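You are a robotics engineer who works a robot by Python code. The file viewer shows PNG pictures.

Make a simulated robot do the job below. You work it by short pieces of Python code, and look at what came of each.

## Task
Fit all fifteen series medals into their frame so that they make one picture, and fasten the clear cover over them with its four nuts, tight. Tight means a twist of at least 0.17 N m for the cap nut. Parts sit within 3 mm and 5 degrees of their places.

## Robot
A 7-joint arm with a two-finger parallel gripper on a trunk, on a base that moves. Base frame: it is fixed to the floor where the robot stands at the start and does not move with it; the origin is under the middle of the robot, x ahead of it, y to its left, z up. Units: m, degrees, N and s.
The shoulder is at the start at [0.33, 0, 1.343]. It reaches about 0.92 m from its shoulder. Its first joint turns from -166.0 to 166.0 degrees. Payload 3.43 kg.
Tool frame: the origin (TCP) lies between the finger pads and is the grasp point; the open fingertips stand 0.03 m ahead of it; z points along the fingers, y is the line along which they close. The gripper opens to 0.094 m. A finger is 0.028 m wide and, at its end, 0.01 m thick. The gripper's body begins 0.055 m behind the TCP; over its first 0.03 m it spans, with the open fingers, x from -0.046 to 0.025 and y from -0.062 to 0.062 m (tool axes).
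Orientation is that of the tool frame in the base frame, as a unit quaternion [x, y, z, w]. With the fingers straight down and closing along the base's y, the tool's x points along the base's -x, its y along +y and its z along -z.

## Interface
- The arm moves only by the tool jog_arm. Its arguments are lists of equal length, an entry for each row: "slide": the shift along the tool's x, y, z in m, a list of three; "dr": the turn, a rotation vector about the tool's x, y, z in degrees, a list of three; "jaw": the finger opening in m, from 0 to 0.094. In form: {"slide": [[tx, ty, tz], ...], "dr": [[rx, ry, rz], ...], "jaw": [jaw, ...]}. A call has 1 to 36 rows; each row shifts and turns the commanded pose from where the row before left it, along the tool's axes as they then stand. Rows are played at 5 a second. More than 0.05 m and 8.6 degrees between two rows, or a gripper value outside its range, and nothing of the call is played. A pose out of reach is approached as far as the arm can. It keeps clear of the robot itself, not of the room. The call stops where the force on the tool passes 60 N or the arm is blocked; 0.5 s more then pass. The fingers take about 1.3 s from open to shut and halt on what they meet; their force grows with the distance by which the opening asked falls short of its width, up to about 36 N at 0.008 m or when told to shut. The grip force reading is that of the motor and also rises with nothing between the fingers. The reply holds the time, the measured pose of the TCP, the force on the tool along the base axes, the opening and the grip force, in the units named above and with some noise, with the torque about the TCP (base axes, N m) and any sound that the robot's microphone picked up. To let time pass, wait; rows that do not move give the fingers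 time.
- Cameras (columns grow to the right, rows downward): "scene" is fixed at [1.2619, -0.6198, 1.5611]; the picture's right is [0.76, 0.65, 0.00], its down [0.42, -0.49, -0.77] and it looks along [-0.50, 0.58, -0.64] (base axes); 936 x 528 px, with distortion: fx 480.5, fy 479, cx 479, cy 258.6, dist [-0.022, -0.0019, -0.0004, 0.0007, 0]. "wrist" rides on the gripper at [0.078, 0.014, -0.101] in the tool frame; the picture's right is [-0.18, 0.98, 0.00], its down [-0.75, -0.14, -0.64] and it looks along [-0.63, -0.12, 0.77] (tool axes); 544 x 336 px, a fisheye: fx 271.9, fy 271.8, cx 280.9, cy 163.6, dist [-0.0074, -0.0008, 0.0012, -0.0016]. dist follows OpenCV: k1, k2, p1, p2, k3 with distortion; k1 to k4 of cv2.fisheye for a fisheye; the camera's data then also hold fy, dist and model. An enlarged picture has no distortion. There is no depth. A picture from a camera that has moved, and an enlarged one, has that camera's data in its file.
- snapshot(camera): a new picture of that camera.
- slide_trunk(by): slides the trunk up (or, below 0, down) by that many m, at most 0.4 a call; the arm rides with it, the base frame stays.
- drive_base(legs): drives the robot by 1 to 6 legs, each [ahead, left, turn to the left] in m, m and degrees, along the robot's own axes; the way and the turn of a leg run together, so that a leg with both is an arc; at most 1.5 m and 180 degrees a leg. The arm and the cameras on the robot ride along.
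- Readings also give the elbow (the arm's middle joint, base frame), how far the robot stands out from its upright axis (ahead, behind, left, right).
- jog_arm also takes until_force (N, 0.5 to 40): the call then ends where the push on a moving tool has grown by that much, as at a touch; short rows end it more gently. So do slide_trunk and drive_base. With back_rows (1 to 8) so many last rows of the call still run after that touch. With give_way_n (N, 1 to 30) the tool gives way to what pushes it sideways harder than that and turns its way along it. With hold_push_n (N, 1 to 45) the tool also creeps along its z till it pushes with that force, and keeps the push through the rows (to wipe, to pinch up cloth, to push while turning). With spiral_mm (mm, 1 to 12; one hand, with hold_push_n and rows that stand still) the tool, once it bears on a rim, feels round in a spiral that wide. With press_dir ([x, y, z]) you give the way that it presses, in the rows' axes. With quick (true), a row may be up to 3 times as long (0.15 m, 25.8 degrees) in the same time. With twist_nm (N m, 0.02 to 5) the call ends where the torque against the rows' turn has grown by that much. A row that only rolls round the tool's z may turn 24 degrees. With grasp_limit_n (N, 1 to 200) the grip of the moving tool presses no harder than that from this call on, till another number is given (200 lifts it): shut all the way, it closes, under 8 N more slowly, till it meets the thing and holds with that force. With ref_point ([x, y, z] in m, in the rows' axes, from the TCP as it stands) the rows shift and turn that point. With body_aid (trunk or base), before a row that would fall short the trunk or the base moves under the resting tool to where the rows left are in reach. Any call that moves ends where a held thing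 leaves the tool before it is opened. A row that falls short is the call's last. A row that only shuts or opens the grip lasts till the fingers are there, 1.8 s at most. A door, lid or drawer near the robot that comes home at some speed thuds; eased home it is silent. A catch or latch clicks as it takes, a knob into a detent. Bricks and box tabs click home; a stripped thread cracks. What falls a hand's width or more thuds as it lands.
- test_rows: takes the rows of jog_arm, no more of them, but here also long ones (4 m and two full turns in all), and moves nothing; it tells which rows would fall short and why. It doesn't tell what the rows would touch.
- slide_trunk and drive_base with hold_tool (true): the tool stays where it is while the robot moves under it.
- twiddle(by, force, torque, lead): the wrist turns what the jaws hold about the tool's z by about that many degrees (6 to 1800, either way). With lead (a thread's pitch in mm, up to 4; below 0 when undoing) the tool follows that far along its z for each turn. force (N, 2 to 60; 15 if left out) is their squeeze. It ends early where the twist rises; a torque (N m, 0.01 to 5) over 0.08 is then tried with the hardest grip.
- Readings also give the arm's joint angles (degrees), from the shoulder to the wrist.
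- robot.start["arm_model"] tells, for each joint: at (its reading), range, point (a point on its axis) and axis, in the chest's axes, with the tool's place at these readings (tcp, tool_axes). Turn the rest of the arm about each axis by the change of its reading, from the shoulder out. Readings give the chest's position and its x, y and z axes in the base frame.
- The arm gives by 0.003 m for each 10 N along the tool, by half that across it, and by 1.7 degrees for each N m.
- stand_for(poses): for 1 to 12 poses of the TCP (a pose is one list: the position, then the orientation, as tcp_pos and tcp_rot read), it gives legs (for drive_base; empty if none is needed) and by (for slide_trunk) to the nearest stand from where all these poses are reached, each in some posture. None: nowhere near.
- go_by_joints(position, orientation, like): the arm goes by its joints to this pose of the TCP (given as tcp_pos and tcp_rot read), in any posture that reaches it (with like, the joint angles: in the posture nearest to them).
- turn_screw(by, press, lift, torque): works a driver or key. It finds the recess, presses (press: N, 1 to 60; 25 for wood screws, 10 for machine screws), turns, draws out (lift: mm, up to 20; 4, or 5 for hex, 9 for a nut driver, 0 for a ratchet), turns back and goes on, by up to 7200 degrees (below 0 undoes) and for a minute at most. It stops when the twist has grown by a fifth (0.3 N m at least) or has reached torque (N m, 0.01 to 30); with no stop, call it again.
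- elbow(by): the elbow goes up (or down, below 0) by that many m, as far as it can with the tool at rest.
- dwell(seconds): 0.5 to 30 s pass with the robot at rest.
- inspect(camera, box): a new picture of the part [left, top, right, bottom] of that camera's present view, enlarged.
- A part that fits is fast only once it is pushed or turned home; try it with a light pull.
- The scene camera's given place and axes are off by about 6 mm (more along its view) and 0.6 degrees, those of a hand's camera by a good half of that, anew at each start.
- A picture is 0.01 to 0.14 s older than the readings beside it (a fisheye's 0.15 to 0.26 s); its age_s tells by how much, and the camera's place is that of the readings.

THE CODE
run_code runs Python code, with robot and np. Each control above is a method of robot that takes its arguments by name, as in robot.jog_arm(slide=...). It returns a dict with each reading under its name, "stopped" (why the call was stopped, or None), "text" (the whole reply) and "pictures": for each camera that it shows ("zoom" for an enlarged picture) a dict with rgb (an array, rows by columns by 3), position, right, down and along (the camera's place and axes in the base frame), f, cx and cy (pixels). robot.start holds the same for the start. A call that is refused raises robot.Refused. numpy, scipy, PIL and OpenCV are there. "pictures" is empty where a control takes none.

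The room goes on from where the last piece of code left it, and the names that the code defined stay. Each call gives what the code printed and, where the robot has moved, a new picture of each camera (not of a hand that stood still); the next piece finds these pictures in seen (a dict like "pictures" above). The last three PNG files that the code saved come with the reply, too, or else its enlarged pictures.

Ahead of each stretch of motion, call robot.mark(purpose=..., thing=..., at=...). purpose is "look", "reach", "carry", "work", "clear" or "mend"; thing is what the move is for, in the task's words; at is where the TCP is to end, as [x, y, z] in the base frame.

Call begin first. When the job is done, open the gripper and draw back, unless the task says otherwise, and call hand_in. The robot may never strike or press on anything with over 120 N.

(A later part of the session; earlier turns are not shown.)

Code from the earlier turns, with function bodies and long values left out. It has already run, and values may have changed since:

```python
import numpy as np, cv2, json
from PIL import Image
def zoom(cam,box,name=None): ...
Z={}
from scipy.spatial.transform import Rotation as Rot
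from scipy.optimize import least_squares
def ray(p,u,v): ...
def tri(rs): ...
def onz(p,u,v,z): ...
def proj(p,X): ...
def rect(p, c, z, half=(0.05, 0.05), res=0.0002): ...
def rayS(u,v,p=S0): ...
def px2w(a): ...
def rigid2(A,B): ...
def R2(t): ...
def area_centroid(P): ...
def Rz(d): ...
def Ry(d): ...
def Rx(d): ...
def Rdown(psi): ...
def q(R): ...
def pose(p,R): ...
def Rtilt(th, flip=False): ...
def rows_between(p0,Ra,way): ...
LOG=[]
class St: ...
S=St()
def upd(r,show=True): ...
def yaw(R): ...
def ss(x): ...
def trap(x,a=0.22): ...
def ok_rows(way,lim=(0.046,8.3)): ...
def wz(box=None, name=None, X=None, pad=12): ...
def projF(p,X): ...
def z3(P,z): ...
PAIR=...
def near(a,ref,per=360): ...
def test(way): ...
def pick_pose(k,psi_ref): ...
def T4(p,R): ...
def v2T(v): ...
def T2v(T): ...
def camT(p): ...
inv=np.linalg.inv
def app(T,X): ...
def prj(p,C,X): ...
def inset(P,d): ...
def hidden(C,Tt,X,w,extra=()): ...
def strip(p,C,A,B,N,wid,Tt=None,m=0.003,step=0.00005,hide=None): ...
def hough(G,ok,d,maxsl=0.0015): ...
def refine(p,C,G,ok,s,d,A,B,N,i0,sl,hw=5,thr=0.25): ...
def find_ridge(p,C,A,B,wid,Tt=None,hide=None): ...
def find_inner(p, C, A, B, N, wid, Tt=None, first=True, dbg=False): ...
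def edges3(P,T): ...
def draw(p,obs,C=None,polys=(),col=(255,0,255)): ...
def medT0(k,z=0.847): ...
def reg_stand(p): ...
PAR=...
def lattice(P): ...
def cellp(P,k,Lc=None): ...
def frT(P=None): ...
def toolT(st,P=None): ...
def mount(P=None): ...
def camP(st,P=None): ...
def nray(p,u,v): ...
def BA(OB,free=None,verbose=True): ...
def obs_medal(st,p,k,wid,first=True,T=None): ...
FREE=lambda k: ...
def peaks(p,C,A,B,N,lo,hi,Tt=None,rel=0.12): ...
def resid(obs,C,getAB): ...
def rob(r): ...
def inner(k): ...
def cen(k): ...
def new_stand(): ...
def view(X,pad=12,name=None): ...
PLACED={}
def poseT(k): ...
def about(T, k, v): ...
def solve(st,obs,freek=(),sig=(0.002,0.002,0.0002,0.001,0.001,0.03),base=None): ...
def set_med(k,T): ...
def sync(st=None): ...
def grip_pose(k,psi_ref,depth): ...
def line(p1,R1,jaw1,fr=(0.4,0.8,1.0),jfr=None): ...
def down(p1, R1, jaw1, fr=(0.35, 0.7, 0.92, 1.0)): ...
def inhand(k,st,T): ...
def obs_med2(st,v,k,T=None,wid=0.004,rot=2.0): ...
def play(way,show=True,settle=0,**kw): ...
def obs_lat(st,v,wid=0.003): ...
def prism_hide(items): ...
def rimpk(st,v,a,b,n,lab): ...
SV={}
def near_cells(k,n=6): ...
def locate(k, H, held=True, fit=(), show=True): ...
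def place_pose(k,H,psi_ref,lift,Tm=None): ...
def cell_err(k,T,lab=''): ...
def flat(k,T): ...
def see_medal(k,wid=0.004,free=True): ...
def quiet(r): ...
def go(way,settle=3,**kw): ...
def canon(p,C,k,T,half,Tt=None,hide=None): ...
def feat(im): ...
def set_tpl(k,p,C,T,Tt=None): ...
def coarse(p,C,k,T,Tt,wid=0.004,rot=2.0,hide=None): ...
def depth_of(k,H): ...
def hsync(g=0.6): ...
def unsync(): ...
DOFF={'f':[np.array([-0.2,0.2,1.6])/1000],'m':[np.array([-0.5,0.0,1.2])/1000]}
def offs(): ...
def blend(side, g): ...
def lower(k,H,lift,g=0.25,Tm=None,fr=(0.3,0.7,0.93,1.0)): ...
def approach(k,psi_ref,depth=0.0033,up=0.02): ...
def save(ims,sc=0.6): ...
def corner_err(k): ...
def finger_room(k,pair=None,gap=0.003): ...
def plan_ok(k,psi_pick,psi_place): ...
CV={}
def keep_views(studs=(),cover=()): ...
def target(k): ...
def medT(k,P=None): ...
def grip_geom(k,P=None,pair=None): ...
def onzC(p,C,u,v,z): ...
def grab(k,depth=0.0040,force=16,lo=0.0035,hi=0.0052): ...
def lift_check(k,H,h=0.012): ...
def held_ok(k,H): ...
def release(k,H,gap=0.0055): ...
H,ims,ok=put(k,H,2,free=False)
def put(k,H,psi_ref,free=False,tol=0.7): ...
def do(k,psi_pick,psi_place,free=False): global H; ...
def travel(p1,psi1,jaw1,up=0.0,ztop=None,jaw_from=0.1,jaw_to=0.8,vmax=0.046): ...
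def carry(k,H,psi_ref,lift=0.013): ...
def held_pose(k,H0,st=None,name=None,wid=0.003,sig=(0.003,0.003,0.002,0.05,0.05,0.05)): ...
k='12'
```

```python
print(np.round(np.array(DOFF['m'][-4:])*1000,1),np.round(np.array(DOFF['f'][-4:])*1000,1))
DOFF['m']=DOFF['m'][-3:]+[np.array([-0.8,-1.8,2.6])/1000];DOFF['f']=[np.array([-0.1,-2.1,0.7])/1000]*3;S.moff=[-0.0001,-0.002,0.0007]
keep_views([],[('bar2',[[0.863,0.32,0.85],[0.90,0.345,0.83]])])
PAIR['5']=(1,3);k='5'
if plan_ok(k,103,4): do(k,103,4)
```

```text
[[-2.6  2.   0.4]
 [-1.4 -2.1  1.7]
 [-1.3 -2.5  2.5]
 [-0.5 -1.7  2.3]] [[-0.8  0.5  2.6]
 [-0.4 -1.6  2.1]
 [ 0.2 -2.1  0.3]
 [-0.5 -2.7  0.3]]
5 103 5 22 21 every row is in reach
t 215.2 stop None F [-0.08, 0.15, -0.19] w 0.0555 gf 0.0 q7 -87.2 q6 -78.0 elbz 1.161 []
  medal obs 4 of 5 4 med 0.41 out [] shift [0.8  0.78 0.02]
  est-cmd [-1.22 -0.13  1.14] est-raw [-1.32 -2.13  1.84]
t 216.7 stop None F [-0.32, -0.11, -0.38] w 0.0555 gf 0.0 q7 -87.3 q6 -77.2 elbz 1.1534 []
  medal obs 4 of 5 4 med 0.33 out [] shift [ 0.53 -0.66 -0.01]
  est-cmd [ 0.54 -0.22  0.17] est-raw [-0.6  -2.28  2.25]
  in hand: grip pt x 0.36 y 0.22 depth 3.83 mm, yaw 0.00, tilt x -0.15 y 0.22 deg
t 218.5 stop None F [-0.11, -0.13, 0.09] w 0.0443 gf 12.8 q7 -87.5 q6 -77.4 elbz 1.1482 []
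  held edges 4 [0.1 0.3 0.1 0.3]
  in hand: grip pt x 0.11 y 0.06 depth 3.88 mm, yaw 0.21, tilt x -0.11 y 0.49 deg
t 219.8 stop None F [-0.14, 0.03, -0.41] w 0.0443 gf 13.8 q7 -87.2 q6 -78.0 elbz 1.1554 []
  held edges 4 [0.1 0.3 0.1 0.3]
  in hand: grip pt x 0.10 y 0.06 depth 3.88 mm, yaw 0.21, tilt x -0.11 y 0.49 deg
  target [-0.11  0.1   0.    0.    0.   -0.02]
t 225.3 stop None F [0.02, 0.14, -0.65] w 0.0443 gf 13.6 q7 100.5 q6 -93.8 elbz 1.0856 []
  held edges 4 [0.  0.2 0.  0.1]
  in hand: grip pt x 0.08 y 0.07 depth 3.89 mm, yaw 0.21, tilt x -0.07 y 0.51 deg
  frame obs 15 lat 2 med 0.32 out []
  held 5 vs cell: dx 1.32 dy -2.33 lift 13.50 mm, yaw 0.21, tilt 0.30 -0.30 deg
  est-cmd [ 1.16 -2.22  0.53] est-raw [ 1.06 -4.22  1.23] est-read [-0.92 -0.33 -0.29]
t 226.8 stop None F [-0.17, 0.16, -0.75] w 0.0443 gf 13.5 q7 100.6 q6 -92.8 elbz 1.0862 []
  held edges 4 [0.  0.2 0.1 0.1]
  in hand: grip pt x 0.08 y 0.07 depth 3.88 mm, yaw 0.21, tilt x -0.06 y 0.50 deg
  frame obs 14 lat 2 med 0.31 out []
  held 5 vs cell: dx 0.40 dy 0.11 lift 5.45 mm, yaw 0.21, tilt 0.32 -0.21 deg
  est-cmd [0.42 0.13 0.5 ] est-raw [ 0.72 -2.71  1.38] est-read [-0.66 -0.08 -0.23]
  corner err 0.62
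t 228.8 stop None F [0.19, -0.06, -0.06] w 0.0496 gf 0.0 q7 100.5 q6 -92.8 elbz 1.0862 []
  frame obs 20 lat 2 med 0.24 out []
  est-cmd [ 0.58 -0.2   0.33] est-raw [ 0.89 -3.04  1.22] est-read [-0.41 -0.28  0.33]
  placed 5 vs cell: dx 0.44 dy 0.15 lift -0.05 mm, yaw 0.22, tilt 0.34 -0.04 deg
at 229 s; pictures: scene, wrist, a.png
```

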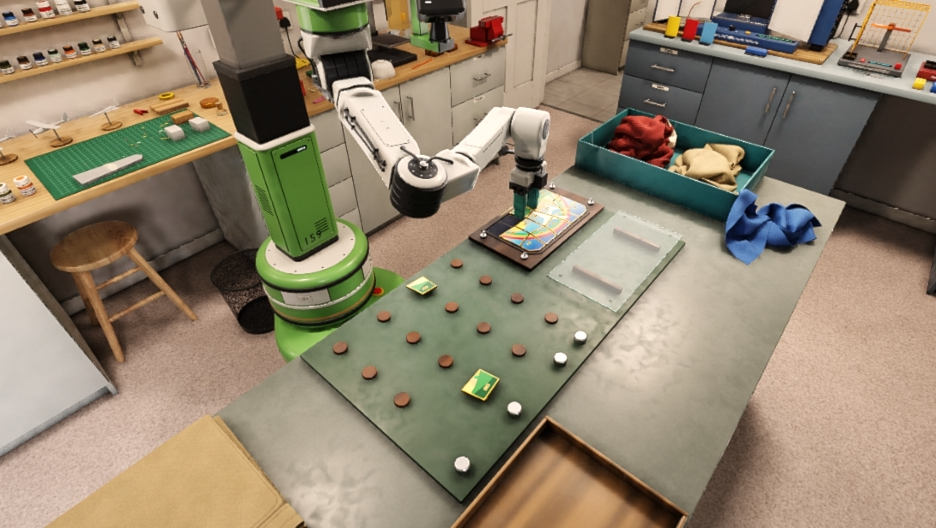

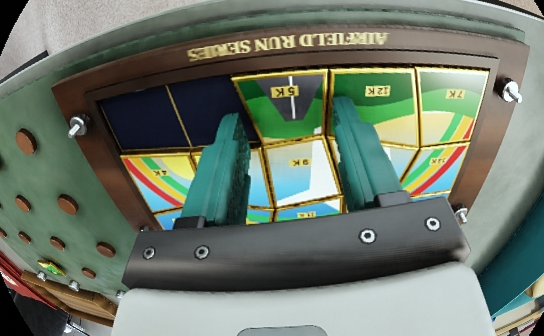

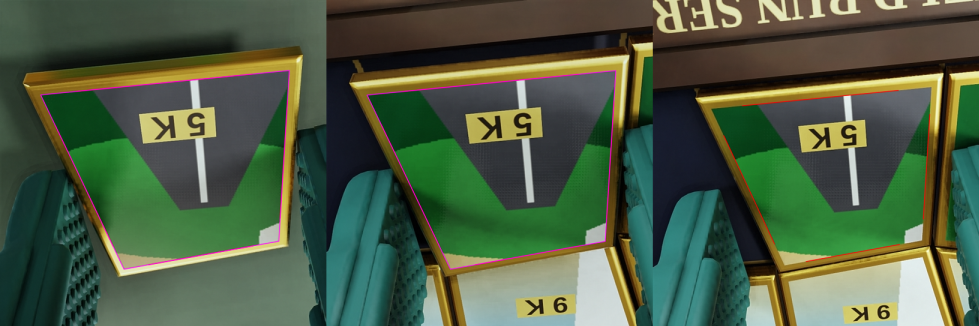

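```python
keep_views([(-1,1),(-1,-1),(1,1)])
k='17';print(grip_geom(k,inset(cellp(PAR,k),0.0005)),cen(k))
if plan_ok(k,-83,88): do(k,-83,88)
```

```text
(array([-0.05294132, -0.10595495]), np.float64(178.08287183219844), np.float64(0.044078741219387846), np.float64(3.8342563356030617)) [-0.05240268 -0.09694041]
17 -83 88 20 29 every row is in reach
t 233.5 stop None F [-0.28, -0.15, -0.17] w 0.0537 gf 0.0 q7 104.4 q6 -87.9 elbz 1.1107 []
  medal obs 4 of 17 4 med 0.53 out [] shift [1.7  0.94 0.04]
  est-cmd [-0.58 -0.36  1.28] est-raw [-0.68 -2.36  1.98]
t 235.0 stop None F [0.01, 0.12, 0.07] w 0.0537 gf 0.1 q7 103.6 q6 -86.8 elbz 1.103 []
  medal obs 4 of 17 4 med 0.36 out [] shift [ 0.05 -0.11  0.03]
  est-cmd [ 0.92 -0.07 -0.31] est-raw [ 0.18 -2.26  1.9 ]
  in hand: grip pt x 0.08 y -0.82 depth 4.31 mm, yaw -0.18, tilt x 0.05 y 0.10 deg
t 236.8 stop None F [-0.02, 0.14, 0.52] w 0.0433 gf 14.3 q7 103.7 q6 -86.9 elbz 1.1057 []
  held edges 4 [0.1 0.1 0.1 0.1]
  in hand: grip pt x 0.50 y -0.21 depth 4.47 mm, yaw 0.39, tilt x 0.15 y 0.01 deg
t 238.1 stop None F [-0.19, 0.25, -0.87] w 0.0433 gf 13.9 q7 103.8 q6 -87.7 elbz 1.1091 []
  held edges 4 [0.  0.1 0.1 0.1]
  in hand: grip pt x 0.56 y -0.17 depth 4.64 mm, yaw 0.40, tilt x 0.13 y 0.02 deg
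  target [-0.16  0.    0.    0.    0.   -0.11]
t 244.6 stop None F [0.3, -0.04, -1.21] w 0.0433 gf 13.5 q7 13.3 q6 -87.6 elbz 1.1232 []
  held edges 4 [0.1 0.1 0.  0.2]
  in hand: grip pt x 0.52 y -0.19 depth 4.59 mm, yaw 0.40, tilt x 0.07 y 0.02 deg
  frame obs 14 lat 0 med 0.30 out [(('M', '15', 0), 10.5), (('M', '15', 1), 6.1)]
  held 17 vs cell: dx 0.04 dy 0.68 lift 12.68 mm, yaw -0.19, tilt -0.12 -0.14 deg
  est-cmd [-0.08  0.66 -0.27] est-raw [-0.18 -1.34  0.43] est-read [-0.04 -0.11  0.79]
t 246.1 stop None F [-0.05, 0.32, -0.81] w 0.0433 gf 14.2 q7 13.0 q6 -87.2 elbz 1.1154 []
  held edges 4 [0.1 0.1 0.  0.2]
  in hand: grip pt x 0.52 y -0.19 depth 4.58 mm, yaw 0.41, tilt x 0.07 y 0.04 deg
  frame obs 13 lat 0 med 0.36 out [(('M', '15', 0), 11.4), (('M', '15', 1), 4.4)]
  held 17 vs cell: dx -0.27 dy -0.52 lift 5.90 mm, yaw -0.18, tilt -0.16 -0.16 deg
  est-cmd [-0.22 -0.49  0.23] est-raw [-0.21 -2.42  0.94] est-read [ 0.19 -1.29 -0.74]
  corner err 0.57
t 247.3 stop None F [0.06, -0.01, -0.33] w 0.0485 gf 0.0 q7 13.0 q6 -87.2 elbz 1.1154 []
  frame obs 17 lat 0 med 0.19 out [(('M', '15', 0), 12.1), (('M', '15', 1), 3.6)]
  est-cmd [-0.09 -0.5  -0.  ] est-raw [-0.08 -2.43  0.71] est-read [ 0.21 -1.21 -0.81]
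  placed 17 vs cell: dx -0.08 dy -0.29 lift -0.27 mm, yaw -0.03, tilt -0.07 -0.08 deg
at 247 s; pictures: scene, wrist, a.png
```

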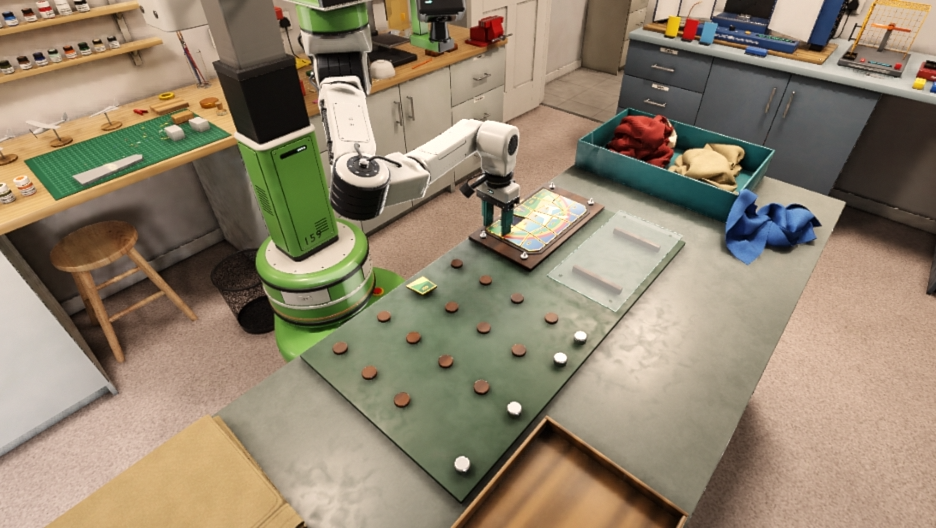

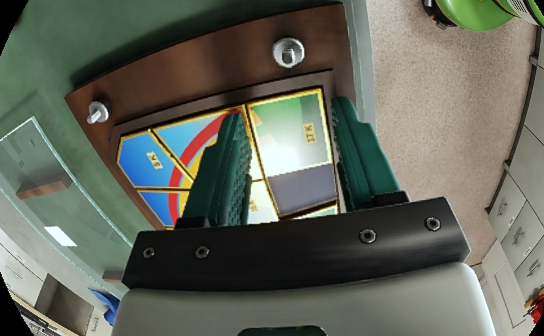

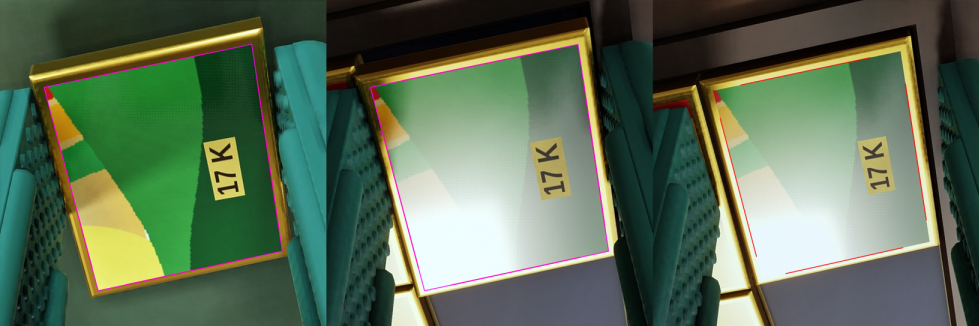

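```python
keep_views([(-1,-1),(1,-1)],[('c1',[[0.863,0.072,0.85],[0.895,0.10,0.85]])])
k='10';print(grip_geom(k,inset(cellp(PAR,k),0.0005)),cen(k))
if plan_ok(k,-96,90): do(k,-96,90)
```

```text
(array([-0.05161822, -0.04786381]), np.float64(179.9056502462772), np.float64(0.04580972352406225), np.float64(0.18869950744606115)) [-0.05090795 -0.04785656]
10 -97 90 30 30 every row is in reach
t 254.0 stop None F [-0.14, 0.19, -0.5] w 0.056 gf 0.0 q7 152.7 q6 -96.8 elbz 1.0599 []
  medal obs 4 of 10 4 med 0.20 out [] shift [ 1.3  -0.27 -0.  ]
  est-cmd [-0.23  1.63  0.51] est-raw [-0.33 -0.37  1.21]
t 255.5 stop None F [-0.07, 0.17, -0.14] w 0.056 gf 0.1 q7 151.5 q6 -95.9 elbz 1.0565 []
  medal obs 4 of 10 4 med 0.25 out [] shift [-0.11  0.33  0.  ]
  est-cmd [-0.38 -0.47 -0.43] est-raw [-0.76 -1.74  1.35]
  in hand: grip pt x 0.82 y 0.07 depth 4.43 mm, yaw -0.03, tilt x -0.01 y -0.24 deg
t 257.3 stop None F [0.13, -0.15, 0.13] w 0.0449 gf 13.2 q7 151.6 q6 -96.0 elbz 1.0547 []
  held edges 4 [0.1 0.2 0.1 0.3]
  in hand: grip pt x 0.61 y 0.00 depth 5.15 mm, yaw -0.29, tilt x -0.14 y -0.39 deg
t 258.6 stop None F [0.09, 0.16, -0.85] w 0.0449 gf 13.4 q7 151.9 q6 -96.6 elbz 1.0603 []
  held edges 4 [0.1 0.2 0.2 0.3]
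  in hand: grip pt x 0.60 y -0.02 depth 5.10 mm, yaw -0.29, tilt x -0.12 y -0.37 deg
  target [ 0.02 -0.13  0.    0.    0.    0.01]
t 265.5 stop None F [-0.24, 0.09, -0.81] w 0.0449 gf 13.5 q7 16.4 q6 -85.0 elbz 1.1374 []
  held edges 4 [0.1 0.3 0.1 0.2]
  in hand: grip pt x 0.60 y -0.02 depth 5.09 mm, yaw -0.27, tilt x -0.10 y -0.33 deg
  frame obs 22 lat 0 med 0.19 out []
  held 10 vs cell: dx -0.40 dy 0.77 lift 12.87 mm, yaw 0.03, tilt -0.24 -0.54 deg
  est-cmd [-0.49  0.92 -0.13] est-raw [-0.59 -1.08  0.57] est-read [-0.7   0.27 -0.68]
t 267.0 stop None F [-0.36, -0.03, -0.26] w 0.0449 gf 13.4 q7 16.2 q6 -84.7 elbz 1.1334 []
  held edges 4 [0.  0.2 0.1 0.2]
  in hand: grip pt x 0.61 y -0.03 depth 5.10 mm, yaw -0.31, tilt x -0.12 y -0.40 deg
  frame obs 19 lat 0 med 0.42 out [(('M', '9', 0), 8.6), (('M', '9', 1), 6.0)]
  held 10 vs cell: dx 0.55 dy 0.48 lift 5.55 mm, yaw -0.01, tilt -0.25 -0.68 deg
  est-cmd [ 0.4   0.77 -0.66] est-raw [ 0.25 -1.13  0.15] est-read [-0.73  0.55 -0.05]
t 268.3 stop None F [0.08, -0.02, -1.0] w 0.0449 gf 13.1 q7 16.2 q6 -84.7 elbz 1.1334 []
  held edges 4 [0.  0.2 0.1 0.2]
  in hand: grip pt x 0.61 y -0.03 depth 5.10 mm, yaw -0.31, tilt x -0.10 y -0.38 deg
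  frame obs 22 lat 0 med 0.27 out [(('M', '15', 3), 3.3)]
  held 10 vs cell: dx -0.11 dy 0.04 lift 6.08 mm, yaw -0.03, tilt -0.24 -0.64 deg
  est-cmd [-0.25  0.31 -0.12] est-raw [-0.01 -0.96  0.12] est-read [-0.38 -0.29 -0.28]
  corner err 0.23
t 269.7 stop None F [0.26, -0.23, -0.04] w 0.05 gf 0.0 q7 16.1 q6 -84.7 elbz 1.1308 []
  frame obs 27 lat 0 med 0.21 out []
  est-cmd [-0.01 -0.08  0.05] est-raw [ 0.23 -1.35  0.29] est-read [-0.19 -0.23 -0.34]
  placed 10 vs cell: dx 0.13 dy -0.08 lift -0.08 mm, yaw 0.04, tilt 0.03 -0.06 deg
at 270 s; pictures: scene, wrist, a.png
```

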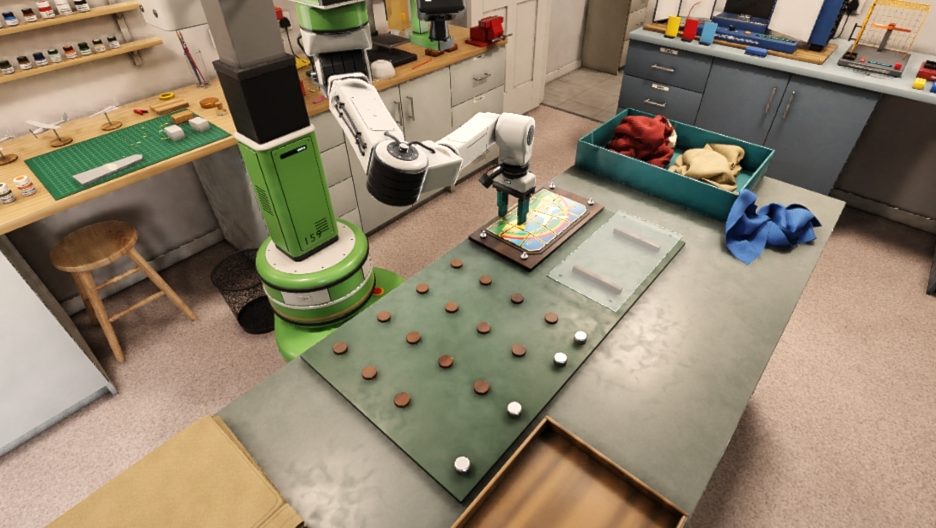

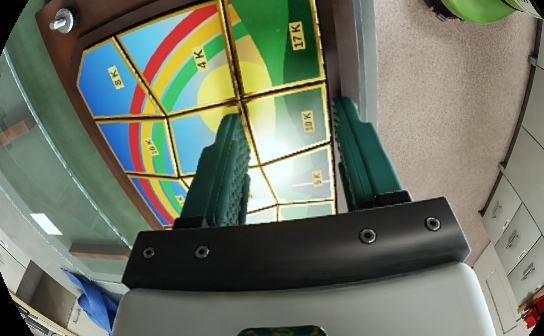

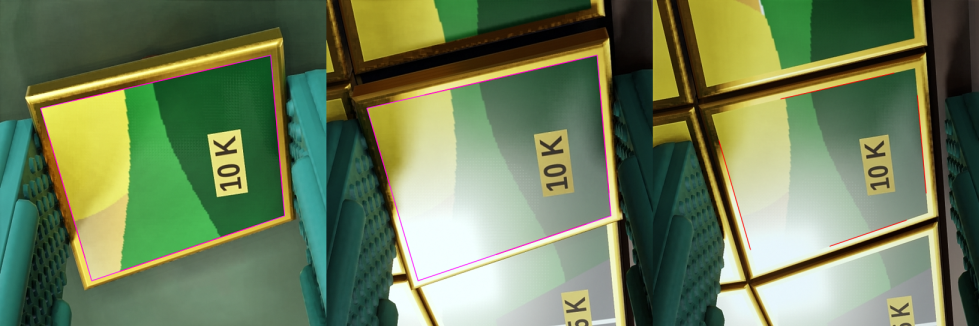

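```python
st_last=new_stand()
print(list(SV),list(CV))
def circ(c,r,n=40): a=np.linspace(0,2*np.pi,n,endpoint=False);return np.asarray(c)+np.stack([r*np.cos(a),r*np.sin(a),0*a],1)
def crop(v,C,X,half,out=300,polys=()):
    uv=prj(v,C,X);h=half*v['f']/((np.asarray(X)-C[:3,3])@C[:3,2]);s=out/(2*h)
    A=np.array([[s,0,out/2-s*uv[0]],[0,s,out/2-s*uv[1]]]);im=cv2.warpAffine(v['rgb'],A,(out,out),flags=cv2.INTER_CUBIC)
    for P in polys:
        q_=prj(v,C,P)@A[:,:2].T+A[:,2];cv2.polylines(im,[np.round(q_*16).astype(np.int32)],True,(255,0,255),1,cv2.LINE_AA,4)
    return im,A
def grid(ims,n):
    ims=list(ims)+[np.zeros_like(ims[0])]*(-len(ims)%n);return np.vstack([np.hstack(ims[i:i+n]) for i in range(0,len(ims),n)])
def stud_sheet(hx=0.062,hy=0.147,zc=0.007,zt=0.019):
    ims=[]
    for (s_,sx,sy),v in SV.items():
        c=np.array([sx*hx,sy*hy,0]);F=frT()
        im,A=crop(v,camP(s_),app(F,c+[0,0,0.011]),0.014,260,[app(F,circ(c+[0,0,zc],0.006)),app(F,circ(c+[0,0,zt],0.0015))]);cv2.putText(im,'%d %d %d'%(s_,sx,sy),(3,16),0,0.55,(255,255,0),1);ims.append(im)
    return grid(ims,6)
Image.fromarray(stud_sheet()).save('a.png')
```

```text
[(7, -1, -1), (7, 1, -1), (7, 1, 1), (50, -1, -1), (50, 1, -1), (57, 1, 1), (57, -1, -1), (75, 1, 1), (75, 1, -1), (82, 1, 1), (82, -1, 1), (97, -1, 1), (97, -1, -1), (97, 1, 1), (104, -1, -1), (104, 1, -1)] [(50, 'c1'), (50, 'bar1'), (50, 'c4'), (57, 'c2'), (63, 'bar2'), (63, 'bar1'), (63, 'edge'), (63, 'c3'), (82, 'c2'), (90, 'bar2'), (104, 'c1')]
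at 270 s; pictures: a.png
```

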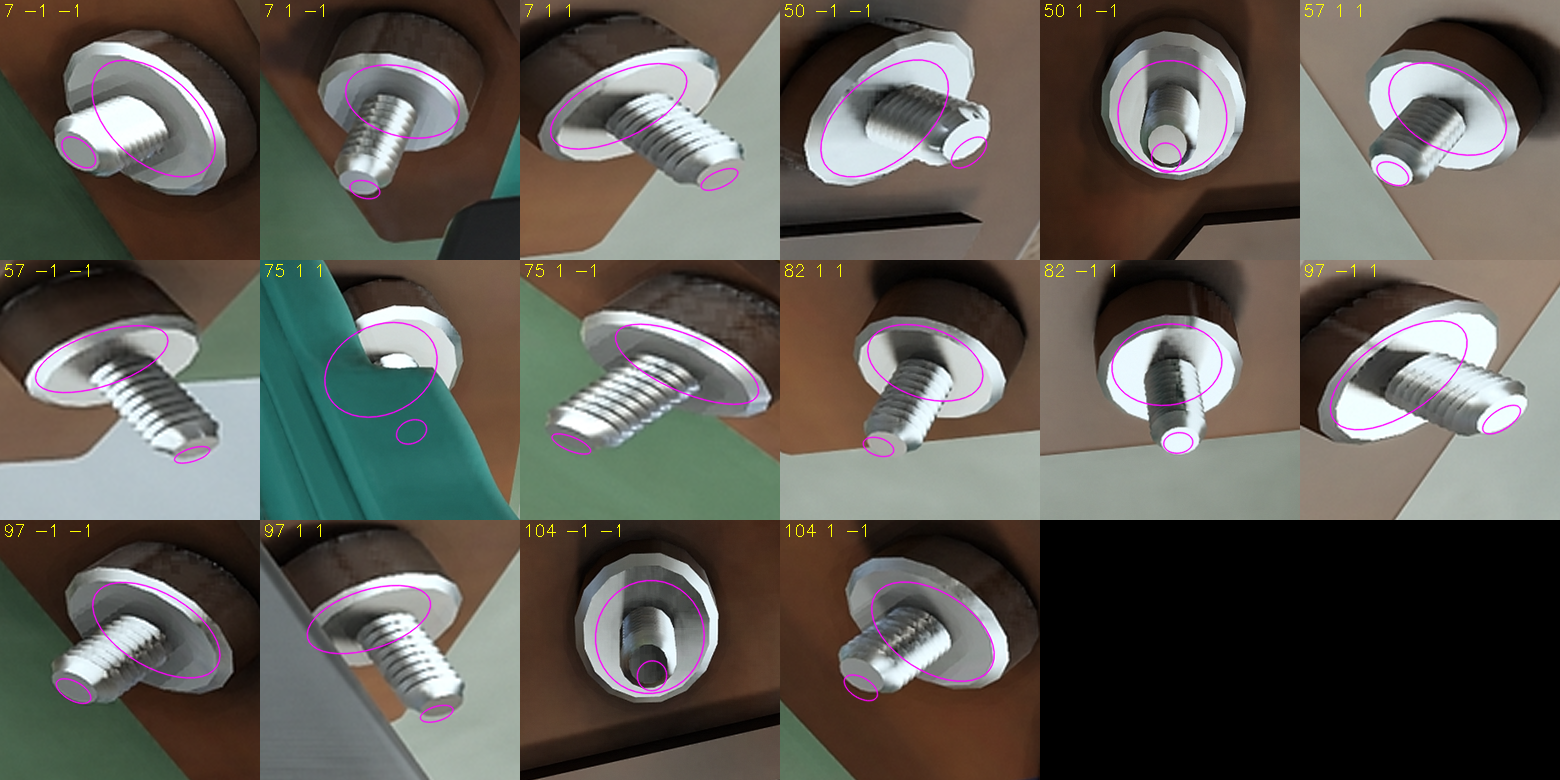

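```python
tips={0:(73,146),1:(358,181),2:(722,174),3:(965,139),4:(1167,144),5:(1392,170),6:(193,452),8:(570,437),9:(886,443),10:(1179,440),11:(1503,415),12:(72,685),13:(440,705),14:(648,670),15:(859,672)}
cols={0:(143,118),1:(393,108),2:(628,112),3:(888,109),4:(1173,106),5:(1440,112),6:(111,364),8:(678,367),9:(928,368),10:(1173,368),11:(1406,374),12:(148,632),14:(647,630),15:(923,627)}
F=frT();Fi=inv(F);svl=list(SV.items())
def rayC(v,C,u,w_): return C[:3,3],C[:3,:3]@nray(v,u,w_)
for nm,dd in(('tip',tips),('collar',cols)):
    by={}
    for i,uv in dd.items():
        (s_,sx,sy),v=svl[i];C=camP(s_);_,A=crop(v,C,app(F,np.array([sx*0.062,sy*0.147,0.011])),0.014,260)
        x=(np.array(uv)-[260*(i%6),260*(i//6)]-A[:,2])/A[0,0];by.setdefault((sx,sy),[]).append(rayC(v,C,*x))
    for kx,rs in by.items():
        x,e=tri(rs);print(nm,kx,(app(Fi,x)*1000).round(2),(np.array(e)*1000).round(2))
ims=[]
for (s_,nm),v in CV.items():
    im=cv2.resize(v['rgb'],(408,408),interpolation=cv2.INTER_AREA);cv2.putText(im,'%d %s'%(s_,nm),(3,18),0,0.6,(255,255,0),2);ims.append(im)
Image.fromarray(grid(ims,4)).save('a.png')
```

```text
tip (-1, -1) [ -62.14 -147.7    18.26] [0.38 0.48 0.34 0.13 0.51]
tip (1, -1) [  61.83 -148.09   18.01] [0.09 0.1  0.05 0.14]
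tip (1, 1) [ 61.84 147.65  18.2 ] [0.25 0.11 0.17 0.13]
tip (-1, 1) [-62.21 147.31  18.51] [0.12 0.12]
collar (-1, -1) [ -62.14 -147.96    7.18] [0.25 0.29 0.34 0.13 0.19]
collar (1, -1) [  62.01 -148.05    7.4 ] [0.28 0.4  0.19 0.16]
collar (1, 1) [ 62.06 147.58   7.48] [0.31 0.03 0.33]
collar (-1, 1) [-62.66 146.66   7.99] [0.03 0.03]
at 270 s; pictures: a.png
```

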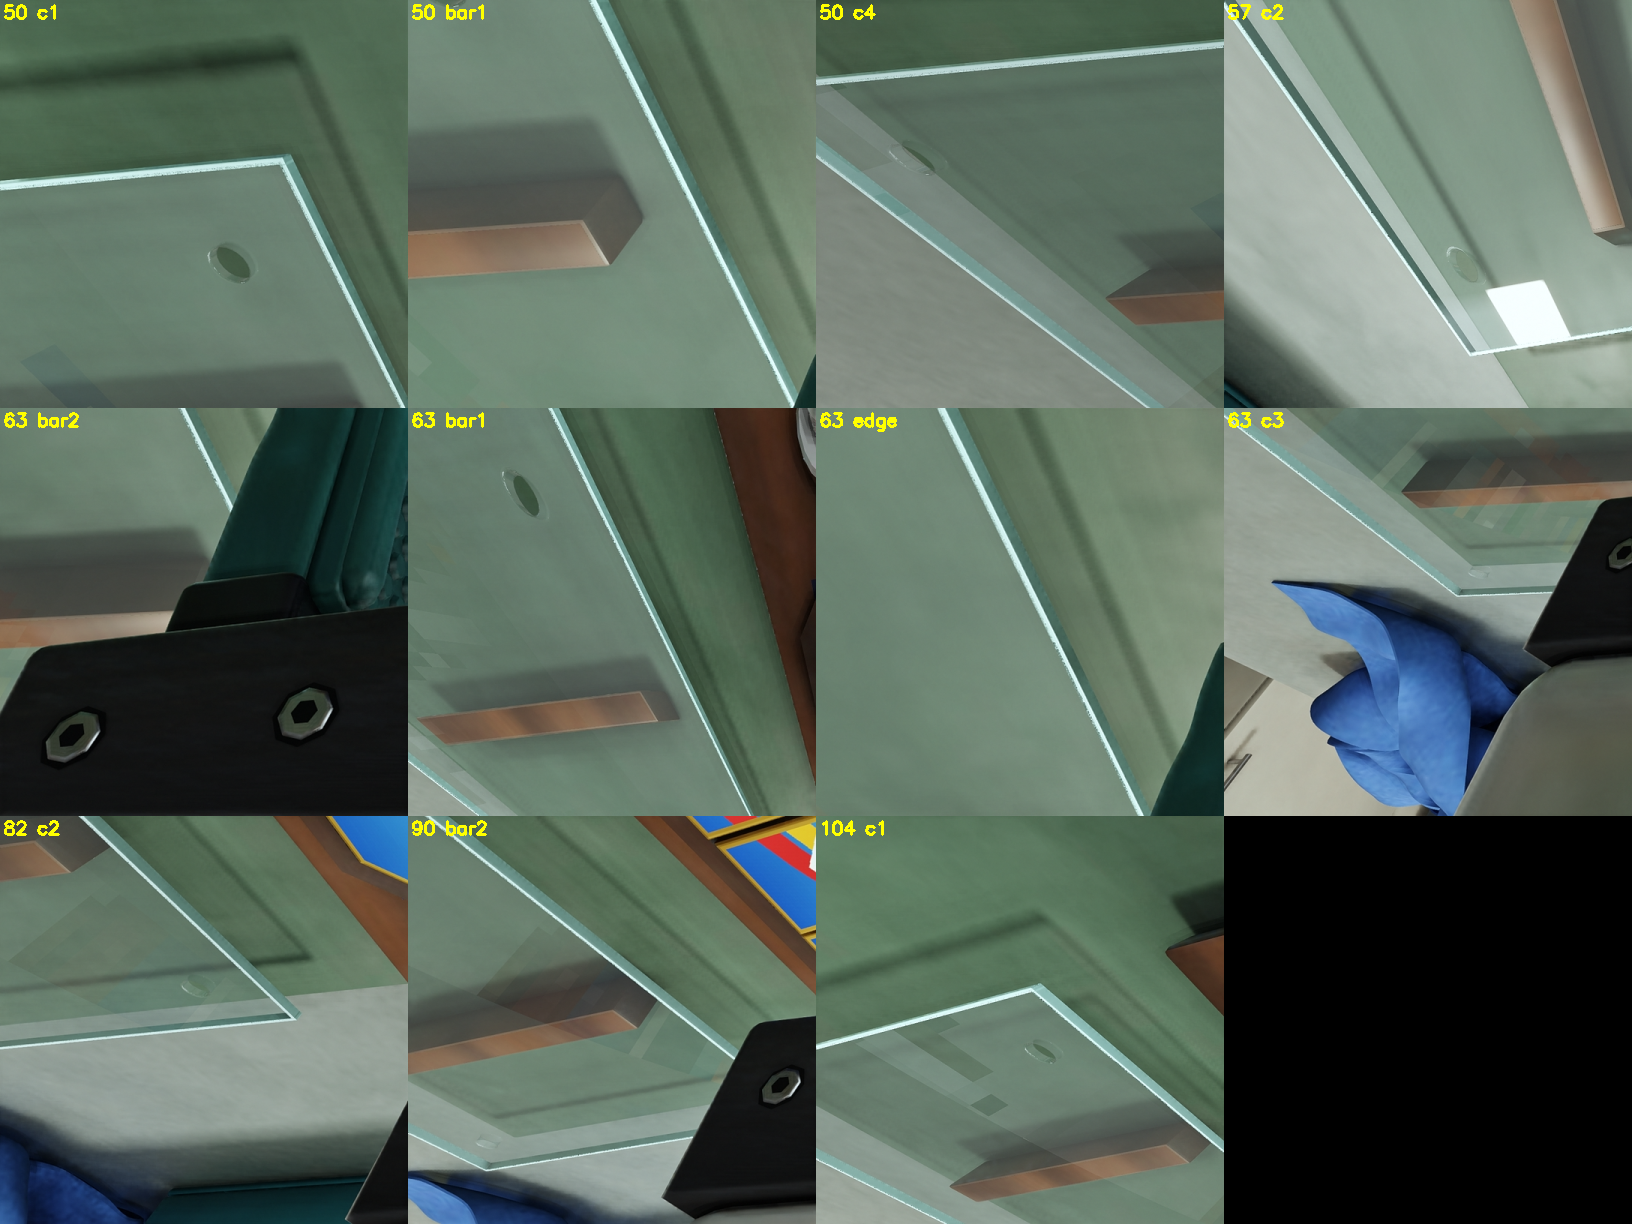

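```python
cvl=list(CV.items())
def cr(i,u,w_):
    (s_,nm),v=cvl[i];return rayC(v,camP(s_),(u-408*(i%4)+0.5)*544/408-0.5,(w_-408*(i//4)+0.5)*544/408-0.5)
def sr(nm,u,w_): return rayC(Z[nm],camP('s'),u,w_)
pts={'c1':[cr(0,284,161),cr(10,1035,989),sr('s3',520,362)],'c1bot':[cr(0,290,154),cr(10,1041,984),sr('s3',521,368)],
'c2':[cr(3,1471,354),cr(8,296,1019),sr('sf',917,177)],'c3':[cr(7,1460,596),cr(9,488,1169),sr('sc',765,140)],'c4':[sr('sc',459,486),rayC(Z['wc'],camP(0),104,384)],
'h1':[cr(0,232,262),cr(5,525,494),cr(10,1042,1051),sr('s3',600,360)],'h2':[cr(3,1463,264),cr(8,196,986),sr('sc',498,53)],'h3':[cr(7,1478,573),sr('sc',708,140)],'h4':[cr(2,918,158),sr('sc',434,439)],
'b1 near-y':[cr(1,584,221),cr(5,640,692),cr(10,1168,1146)],'b1 near+y':[cr(1,610,264),cr(5,658,721),cr(10,1188,1163)],'b1 bot+y':[cr(1,643,217),cr(5,680,717)],'b1 far-y':[cr(2,1108,298),cr(5,418,719),cr(10,950,1186)],
'b2 near+y':[cr(3,1594,232),cr(9,638,1027)],'b2 near-y':[cr(3,1623,227),cr(9,617,1010)]}
CP={}
for nm,rs in pts.items():
    x,e=tri(rs);CP[nm]=x;print(nm,x.round(4),(app(Fi,x)*1000).round(1),(np.array(e)*1000).round(1))
print(PAR['fr'])
vg=zoom('scene',[460,110,600,235],'a.png');C=camP('s');Tt=toolT(st_last)
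im=vg['rgb'].copy()
def box(lo,hi):
    c=np.array([[x,y,z] for x in(lo[0],hi[0]) for y in(lo[1],hi[1]) for z in(lo[2],hi[2])]);return [(c[a],c[b]) for a in range(8) for b in range(a) if bin(a^b).count('1')==1]
for a,b in box((-0.02,-0.05,-0.085),(0.02,0.05,-0.055)):
    uv=prj(vg,C,app(Tt,[a,b]));cv2.line(im,*[tuple(np.round(x).astype(int)) for x in uv],(255,0,255),1,cv2.LINE_AA)
Image.fromarray(cv2.resize(im[:,200:720],None,fx=2,fy=2,interpolation=cv2.INTER_CUBIC)).save('a.png')
```

```text
c1 [0.8621 0.0716 0.8494] [ 138.3 -166.7    3.9] [0.1 0.2 0.3]
c1bot [0.8626 0.0712 0.8467] [ 138.7 -167.1    1.1] [0.5 0.2 0.3]
c2 [0.8635 0.4057 0.8498] [138.5 167.5   4.2] [0.6 0.3 0.3]
c3 [1.0324 0.4058 0.8499] [307.4 168.1   4.3] [0.8 0.6 0.2]
c4 [1.0311 0.0706 0.8499] [ 307.2 -167.1    4.4] [0.3 0.3]
h1 [0.8843 0.0902 0.8497] [ 160.4 -148.     4.2] [0.4 0.3 0.2 0.6]
h2 [0.8858 0.3856 0.8503] [160.9 147.5   4.7] [0.1 0.5 0.4]
h3 [1.0095 0.3854 0.8504] [284.6 147.7   4.8] [0.1 0.1]
h4 [1.0081 0.0901 0.8495] [ 284.2 -147.7    4. ] [0.3 0.3]
b1 near-y [0.887  0.1381 0.8474] [ 162.9 -100.     1.8] [0.3 0.2 0.4]
b1 near+y [0.8871 0.1487 0.8474] [163.  -89.5   1.8] [0.3 0.3 0.4]
b1 bot+y [0.8869 0.1481 0.8315] [162.8 -90.  -14.1] [0.1 0.1]
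b1 far-y [1.0063 0.1376 0.8468] [ 282.2 -100.2    1.2] [0.2 0.1 0.3]
b2 near+y [0.8879 0.3385 0.8469] [163.2 100.3   1.3] [0.1 0.1]
b2 near-y [0.8878 0.3285 0.8466] [163.1  90.4   0.9] [0.2 0.2]
[ 7.24413009e-01  2.38685569e-01  8.45615580e-01  1.70687260e-04
  6.08142237e-05 -3.20932867e-03]
at 270 s; pictures: a.png
```

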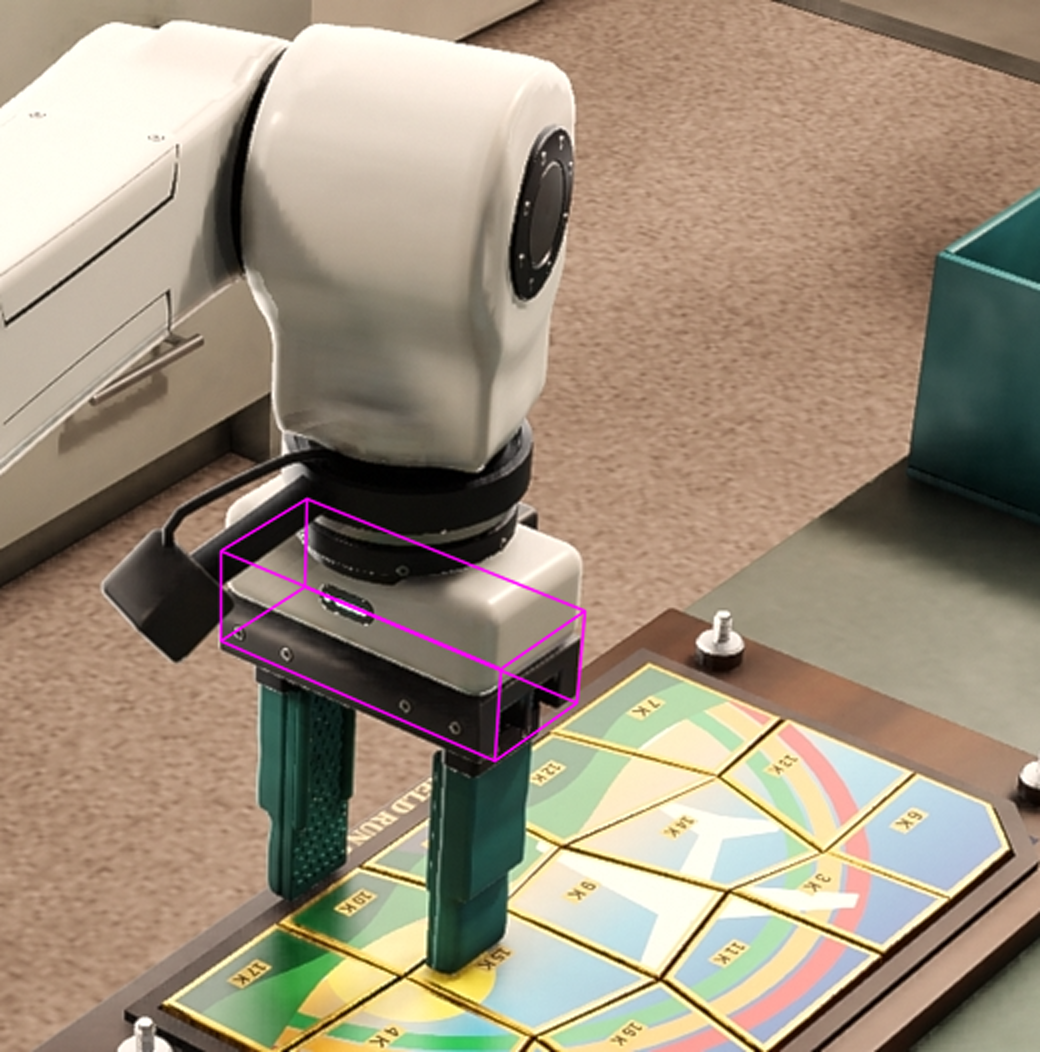

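```python
AM=robot.start['arm_model'];QA=np.array(AM['at']);AP=np.array(AM['point']);AA=np.array(AM['axis']);QR=np.array(AM['range'])
def fk(qd,chest):
    T=np.eye(4);ax=[];pt=[]
    for i in range(7):
        ax.append(T[:3,:3]@AA[i]);pt.append(app(T,AP[i])+chest)
        R=Rot.from_rotvec(AA[i]*np.radians(qd[i]-QA[i])).as_matrix();T=T@T4(AP[i]-R@AP[i],R)
    E=T@T4(AM['tcp'],np.array(AM['tool_axes']).T);E[:3,3]+=chest
    return E,np.array(ax),np.array(pt)
def ik_step(qd,chest,Tt,it=8):
    qd=np.array(qd,float)
    for _ in range(it):
        E,ax,pt=fk(qd,chest);e=np.r_[Tt[:3,3]-E[:3,3],Rot.from_matrix(Tt[:3,:3]@E[:3,:3].T).as_rotvec()]
        J=np.vstack([np.cross(ax,E[:3,3]-pt).T,ax.T]);qd+=np.degrees(J.T@np.linalg.solve(J@J.T+1e-6*np.eye(6),e))
    return qd
def sim(q0,chest,way,T0,sub=3):
    out=[];qd=np.array(q0,float);p0,R_=T0[:3,3],T0[:3,:3]
    for p,R,j in way:
        rv=Rot.from_matrix(R_.T@R).as_rotvec()
        for h in np.arange(1,sub+1)/sub: qd=ik_step(qd,chest,T4(p0+(np.array(p)-p0)*h,R_@Rot.from_rotvec(rv*h).as_matrix()),3)
        p0,R_=np.array(p),R;out.append((qd.copy(),fk(qd,chest)[2]))
    return out
# how well does a least-motion solver predict the arm's own choice?
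for a,b in [(99,100),(104,105),(108,109),(75,76),(1,2)]:
    A,B=LOG[a-1],LOG[b-1];Ta=T4(A['tcp_pos'],Rot.from_quat(A['tcp_rot']).as_matrix());ch=np.array(A['chest position'])
    dpsi=-(B['joint angles'][6]-A['joint angles'][6]);pa=yaw(Ta[:3,:3]);pb=near(yaw(Rot.from_quat(B['tcp_rot']).as_matrix()),pa+dpsi)
    way=[(np.array(A['tcp_pos'])*(1-h)+np.array(B['tcp_pos'])*h,Rdown(pa+(pb-pa)*h),0) for h in np.linspace(0.05,1,20)]
    o=sim(A['joint angles'],ch,way,Ta)[-1];print(o[0].round(0),B['joint angles'],o[1][3].round(3),B['elbow'])
def Rp(th): return frT()[:3,:3]@Ry(-(90-th))@Rdown(90)
print(Rp(21).round(2),LOG[-1]['joint angles'])
def padpose(Px,Pz,th,w,Py=0.0):
    # tool pose from the lower pad's tip edge (frame axes, m)
    R=Rp(th);return app(frT(),[Px,Py,Pz])-0.03*R[:,2]-w/2*R[:,1],R
def interp(keysT,n):
    way=[]
    for (p0,R0_),(p1,R1) in zip(keysT[:-1],keysT[1:]):
        rv=Rot.from_matrix(R0_.T@R1).as_rotvec()
        way+=[(p0+(p1-p0)*h,R0_@Rot.from_rotvec(rv*h).as_matrix(),0.05) for h in np.arange(1,n+1)/n]
    return way
KT=[(S.mp,S.mR),(S.mp+[0,0,0.04],S.mR),padpose(0.128,0.015,21,0.094),padpose(0.153,-0.005,21,0.094),padpose(0.15,0.085,3,0.003),padpose(-0.0695,0.075,3,0.003),padpose(-0.0695,0.017,3,0.003),padpose(-0.10,0.017,3,0.02)]
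way=interp(KT,8);print(test(way[3::4]))
for dch in ([0,0,0],[0,0,0.12],[-0.1,0,0]):
    print(dch);ch=np.array(LOG[-1]['chest position'])+dch;q0=LOG[-1]['joint angles']
    for h in np.linspace(0,1,10): q0=ik_step(q0,np.array(LOG[-1]['chest position'])+np.array(dch)*h,T4(S.mp,S.mR))
    o=sim(q0,ch,way,T4(S.mp,S.mR))
    for i in range(7,len(o),8): print('  ',o[i][0].round(0),'elbow',o[i][1][3].round(2),'wrist',o[i][1][5].round(2))
```

```text
[ 49.  75. -88.  70.  75. -87. 104.] [49.2, 75.3, -88.0, 69.7, 75.4, -86.9, 103.7] [ 0.594 -0.248  1.104] [0.5906, -0.2472, 1.1057]
[  85.   61.  -98.  139.   64. -106.  149.] [84.0, 70.1, -102.8, 139.1, 67.2, -96.8, 152.7] [ 0.397 -0.318  1.013] [0.4028, -0.3383, 1.0599]
[  29.   84. -107.  134.   74.  -82.   17.] [29.4, 81.7, -105.7, 133.8, 73.0, -85.0, 16.4] [ 0.669 -0.148  1.149] [0.6674, -0.1483, 1.1374]
[  80.   86. -103.   99.   84.  -78.    9.] [81.2, 83.9, -99.7, 99.4, 82.1, -81.0, 8.6] [ 0.428 -0.359  1.162] [0.4236, -0.3566, 1.1439]
[ 58.  71. -94. 127.  72. -98. -16.] [57.5, 80.0, -99.6, 126.9, 76.2, -88.4, -13.4] [ 0.547 -0.277  1.068] [0.555, -0.2866, 1.1206]
[[-0.   -0.36  0.93]
 [-1.    0.   -0.  ]
 [-0.   -0.93 -0.36]] [29.5, 81.1, -106.6, 133.5, 71.9, -84.7, 16.1]
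every row is in reach
[0, 0, 0]
   [  30.   84. -101.  135.   78.  -87.   17.] elbow [ 0.67 -0.15  1.16] wrist [0.67 0.19 1.13]
   [  15.   83. -130.  114.    2.  -94.   37.] elbow [ 0.69 -0.06  1.13] wrist [0.65 0.24 0.99]
   [  14.   82. -131.  108.    1.  -90.   38.] elbow [ 0.69 -0.06  1.12] wrist [0.67 0.24 0.97]
   [  11.   82. -136.  108.  -12. -104.   42.] elbow [ 0.69 -0.04  1.12] wrist [0.64 0.24 0.94]
   [   0.   66. -142.  126.  -20. -141.   38.] elbow [0.66 0.02 1.02] wrist [0.42 0.24 0.93]
   [   0.   62. -146.  118.  -21. -137.   43.] elbow [0.64 0.02 1.  ] wrist [0.42 0.24 0.88]
   [  -2.   60. -145.  120.  -22. -142.   41.] elbow [0.63 0.03 0.99] wrist [0.39 0.24 0.88]
[0, 0, 0.12]
   [  29.   75. -116.  127.   61.  -80.   14.] elbow [ 0.66 -0.14  1.21] wrist [0.67 0.19 1.13]
   [  13.   69. -135.   97.   -8.  -88.   40.] elbow [ 0.66 -0.05  1.16] wrist [0.65 0.24 0.99]
   [  12.   68. -135.   90.   -8.  -83.   42.] elbow [ 0.66 -0.04  1.15] wrist [0.67 0.24 0.97]
   [   9.   66. -139.   88.  -21.  -98.   46.] elbow [ 0.66 -0.03  1.14] wrist [0.64 0.24 0.94]
   [   5.   52. -146.  105.  -30. -128.   40.] elbow [ 0.61 -0.    1.07] wrist [0.42 0.24 0.93]
   [   4.   47. -147.   94.  -29. -123.   46.] elbow [0.58 0.   1.05] wrist [0.42 0.24 0.88]
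   [   3.   46. -148.   97.  -30. -128.   44.] elbow [0.57 0.01 1.04] wrist [0.39 0.24 0.88]
[-0.1, 0, 0]
   [ 27.  86. -99. 118.  82. -85.   1.] elbow [ 0.58 -0.14  1.17] wrist [0.67 0.19 1.13]
   [  16.   79. -122.   97.    1.  -78.   28.] elbow [ 0.59 -0.07  1.11] wrist [0.65 0.24 0.99]
   [  14.   78. -123.   89.    0.  -73.   29.] elbow [ 0.58 -0.06  1.1 ] wrist [0.67 0.24 0.97]
   [  14.   77. -127.   90.  -16.  -85.   36.] elbow [ 0.58 -0.06  1.09] wrist [0.64 0.24 0.94]
   [  13.   67. -135.  118.  -27. -120.   29.] elbow [ 0.56 -0.05  1.03] wrist [0.42 0.24 0.93]
   [  12.   63. -139.  109.  -28. -117.   34.] elbow [ 0.55 -0.04  1.01] wrist [0.42 0.24 0.88]
   [  11.   62. -139.  113.  -29. -122.   33.] elbow [ 0.54 -0.04  1.  ] wrist [0.39 0.24 0.88]
at 270 s; pictures: scene, wrist
```

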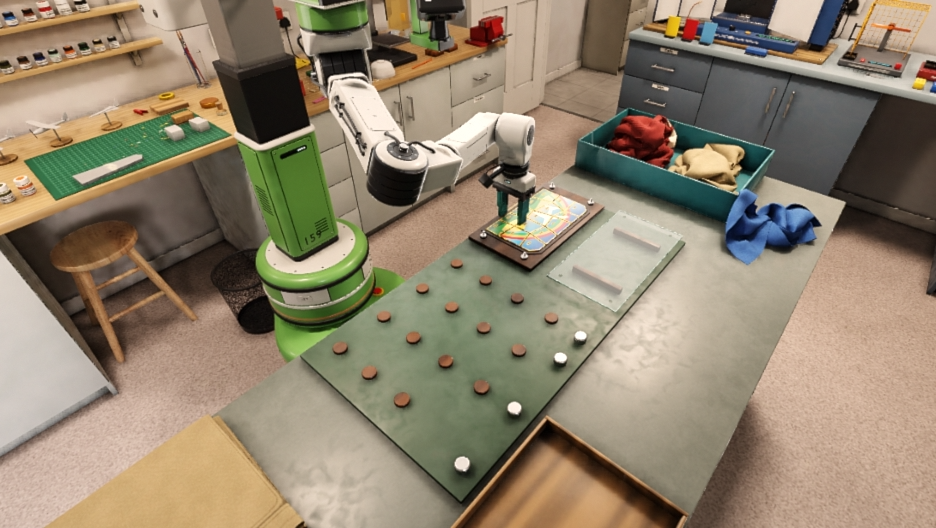

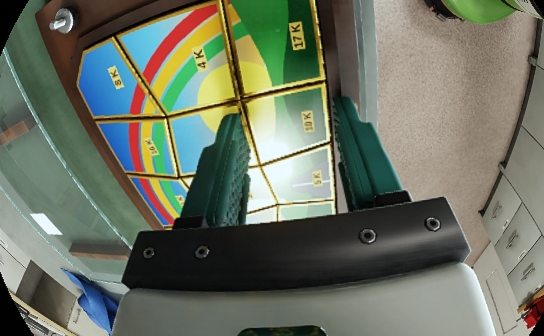

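```python
vb=zoom('scene',[170,190,450,370],'a.png')
for n,uv,z in [('basket foot',(258,333),0),('basket rim',(240,252),0.3),('basket rim r',(265,265),0.3),('stool foot',(192,320),0),('stool foot2',(120,360),0),('cab',(365,236),0),('cab2',(450,192),0),('base fl',(400,277),0.25),('base r',(278,345),0.25)]:
    o,d=rayS(*uv);print(n,(o+d*(z-o[2])/d[2]).round(2))
for dch in ([-0.15,0,0],[-0.15,0,0.1],[-0.2,0,0],[0,-0.12,0],[0,0.24,0],[0,0.12,0],[-0.1,-0.1,0.0]):
    print(dch);ch=np.array(LOG[-1]['chest position'])+dch;q0=LOG[-1]['joint angles']
    for h in np.linspace(0,1,10): q0=ik_step(q0,np.array(LOG[-1]['chest position'])+np.array(dch)*h,T4(S.mp,S.mR))
    o=sim(q0,ch,way,T4(S.mp,S.mR))
    for i in (23,39,47,55): print('  ',o[i][0].round(0),'elbow',o[i][1][3].round(2))
```

```text
basket foot [-0.35 -0.2   0.  ]
basket rim [-0.51 -0.09  0.3 ]
basket rim r [-0.35 -0.07  0.3 ]
stool foot [-0.64 -0.35  0.  ]
stool foot2 [-0.65 -0.65  0.  ]
cab [-0.55  0.54  0.  ]
cab2 [-0.5   1.16  0.  ]
base fl [0.07 0.27 0.25]
base r [ 0.01 -0.25  0.25]
[-0.15, 0, 0]
   [  12.   76. -119.   78.    1.  -65.   26.] elbow [ 0.53 -0.04  1.09]
   [  17.   67. -131.  112.  -28. -110.   26.] elbow [ 0.51 -0.07  1.03]
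   [  16.   62. -134.  104.  -30. -107.   32.] elbow [ 0.49 -0.06  1.  ]
   [  16.   61. -135.  108.  -31. -112.   30.] elbow [ 0.49 -0.06  1.  ]
[-0.15, 0, 0.1]
   [   7.   65. -122.   61.   -7.  -57.   33.] elbow [ 0.51 -0.01  1.13]
   [  17.   56. -134.   96.  -35. -103.   32.] elbow [ 0.47 -0.06  1.07]
   [  15.   51. -136.   85.  -36.  -99.   39.] elbow [ 0.45 -0.04  1.05]
   [  16.   51. -137.   90.  -37. -104.   37.] elbow [ 0.45 -0.05  1.04]
[-0.2, 0, 0]
   [   8.   74. -116.   64.    1.  -55.   23.] elbow [ 0.48 -0.02  1.08]
   [  19.   66. -126.  106.  -28. -100.   25.] elbow [ 0.45 -0.08  1.03]
   [  18.   62. -129.   98.  -31.  -98.   30.] elbow [ 0.44 -0.07  1.  ]
   [  18.   61. -130.  102.  -32. -103.   28.] elbow [ 0.44 -0.07  1.  ]
[0, -0.12, 0]
   [  -5.   84. -130.   94.   15.  -89.   41.] elbow [ 0.69 -0.06  1.13]
   [ -20.   72. -132.  114.    4. -138.   48.] elbow [0.65 0.02 1.06]
   [ -21.   67. -135.  105.    3. -134.   52.] elbow [0.63 0.02 1.03]
   [ -23.   65. -134.  108.    3. -139.   51.] elbow [0.62 0.03 1.02]
[0, 0.24, 0]
   [  65.   64. -124.  116.  -24.  -62.    6.] elbow [ 0.5  -0.04  1.02]
   [  91.   63. -163.  135.  -75.  -76.   16.] elbow [ 0.33 -0.07  1.  ]
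   [  91.   60. -165.  125.  -79.  -76.   23.] elbow [ 0.34 -0.06  0.98]
   [  93.   61. -170.  127.  -82.  -78.   23.] elbow [ 0.32 -0.07  0.99]
[0, 0.12, 0]
   [  38.   76. -130.  115.  -14.  -82.   26.] elbow [ 0.63 -0.07  1.09]
   [  35.   60. -155.  133.  -54. -125.   19.] elbow [ 0.59 -0.04  0.99]
   [  36.   57. -158.  123.  -53. -121.   26.] elbow [ 0.58 -0.04  0.97]
   [  35.   55. -161.  125.  -57. -126.   24.] elbow [ 0.57 -0.03  0.96]
[-0.1, -0.1, 0.0]
   [  -2.   79. -124.   77.   10.  -73.   32.] elbow [ 0.59 -0.06  1.11]
   [  -6.   72. -130.  108.   -9. -122.   37.] elbow [ 0.57 -0.03  1.06]
   [  -8.   67. -133.   99.  -10. -119.   42.] elbow [ 0.55 -0.03  1.03]
   [  -9.   66. -133.  103.  -11. -124.   41.] elbow [ 0.55 -0.02  1.02]
at 270 s; pictures: a.png
```

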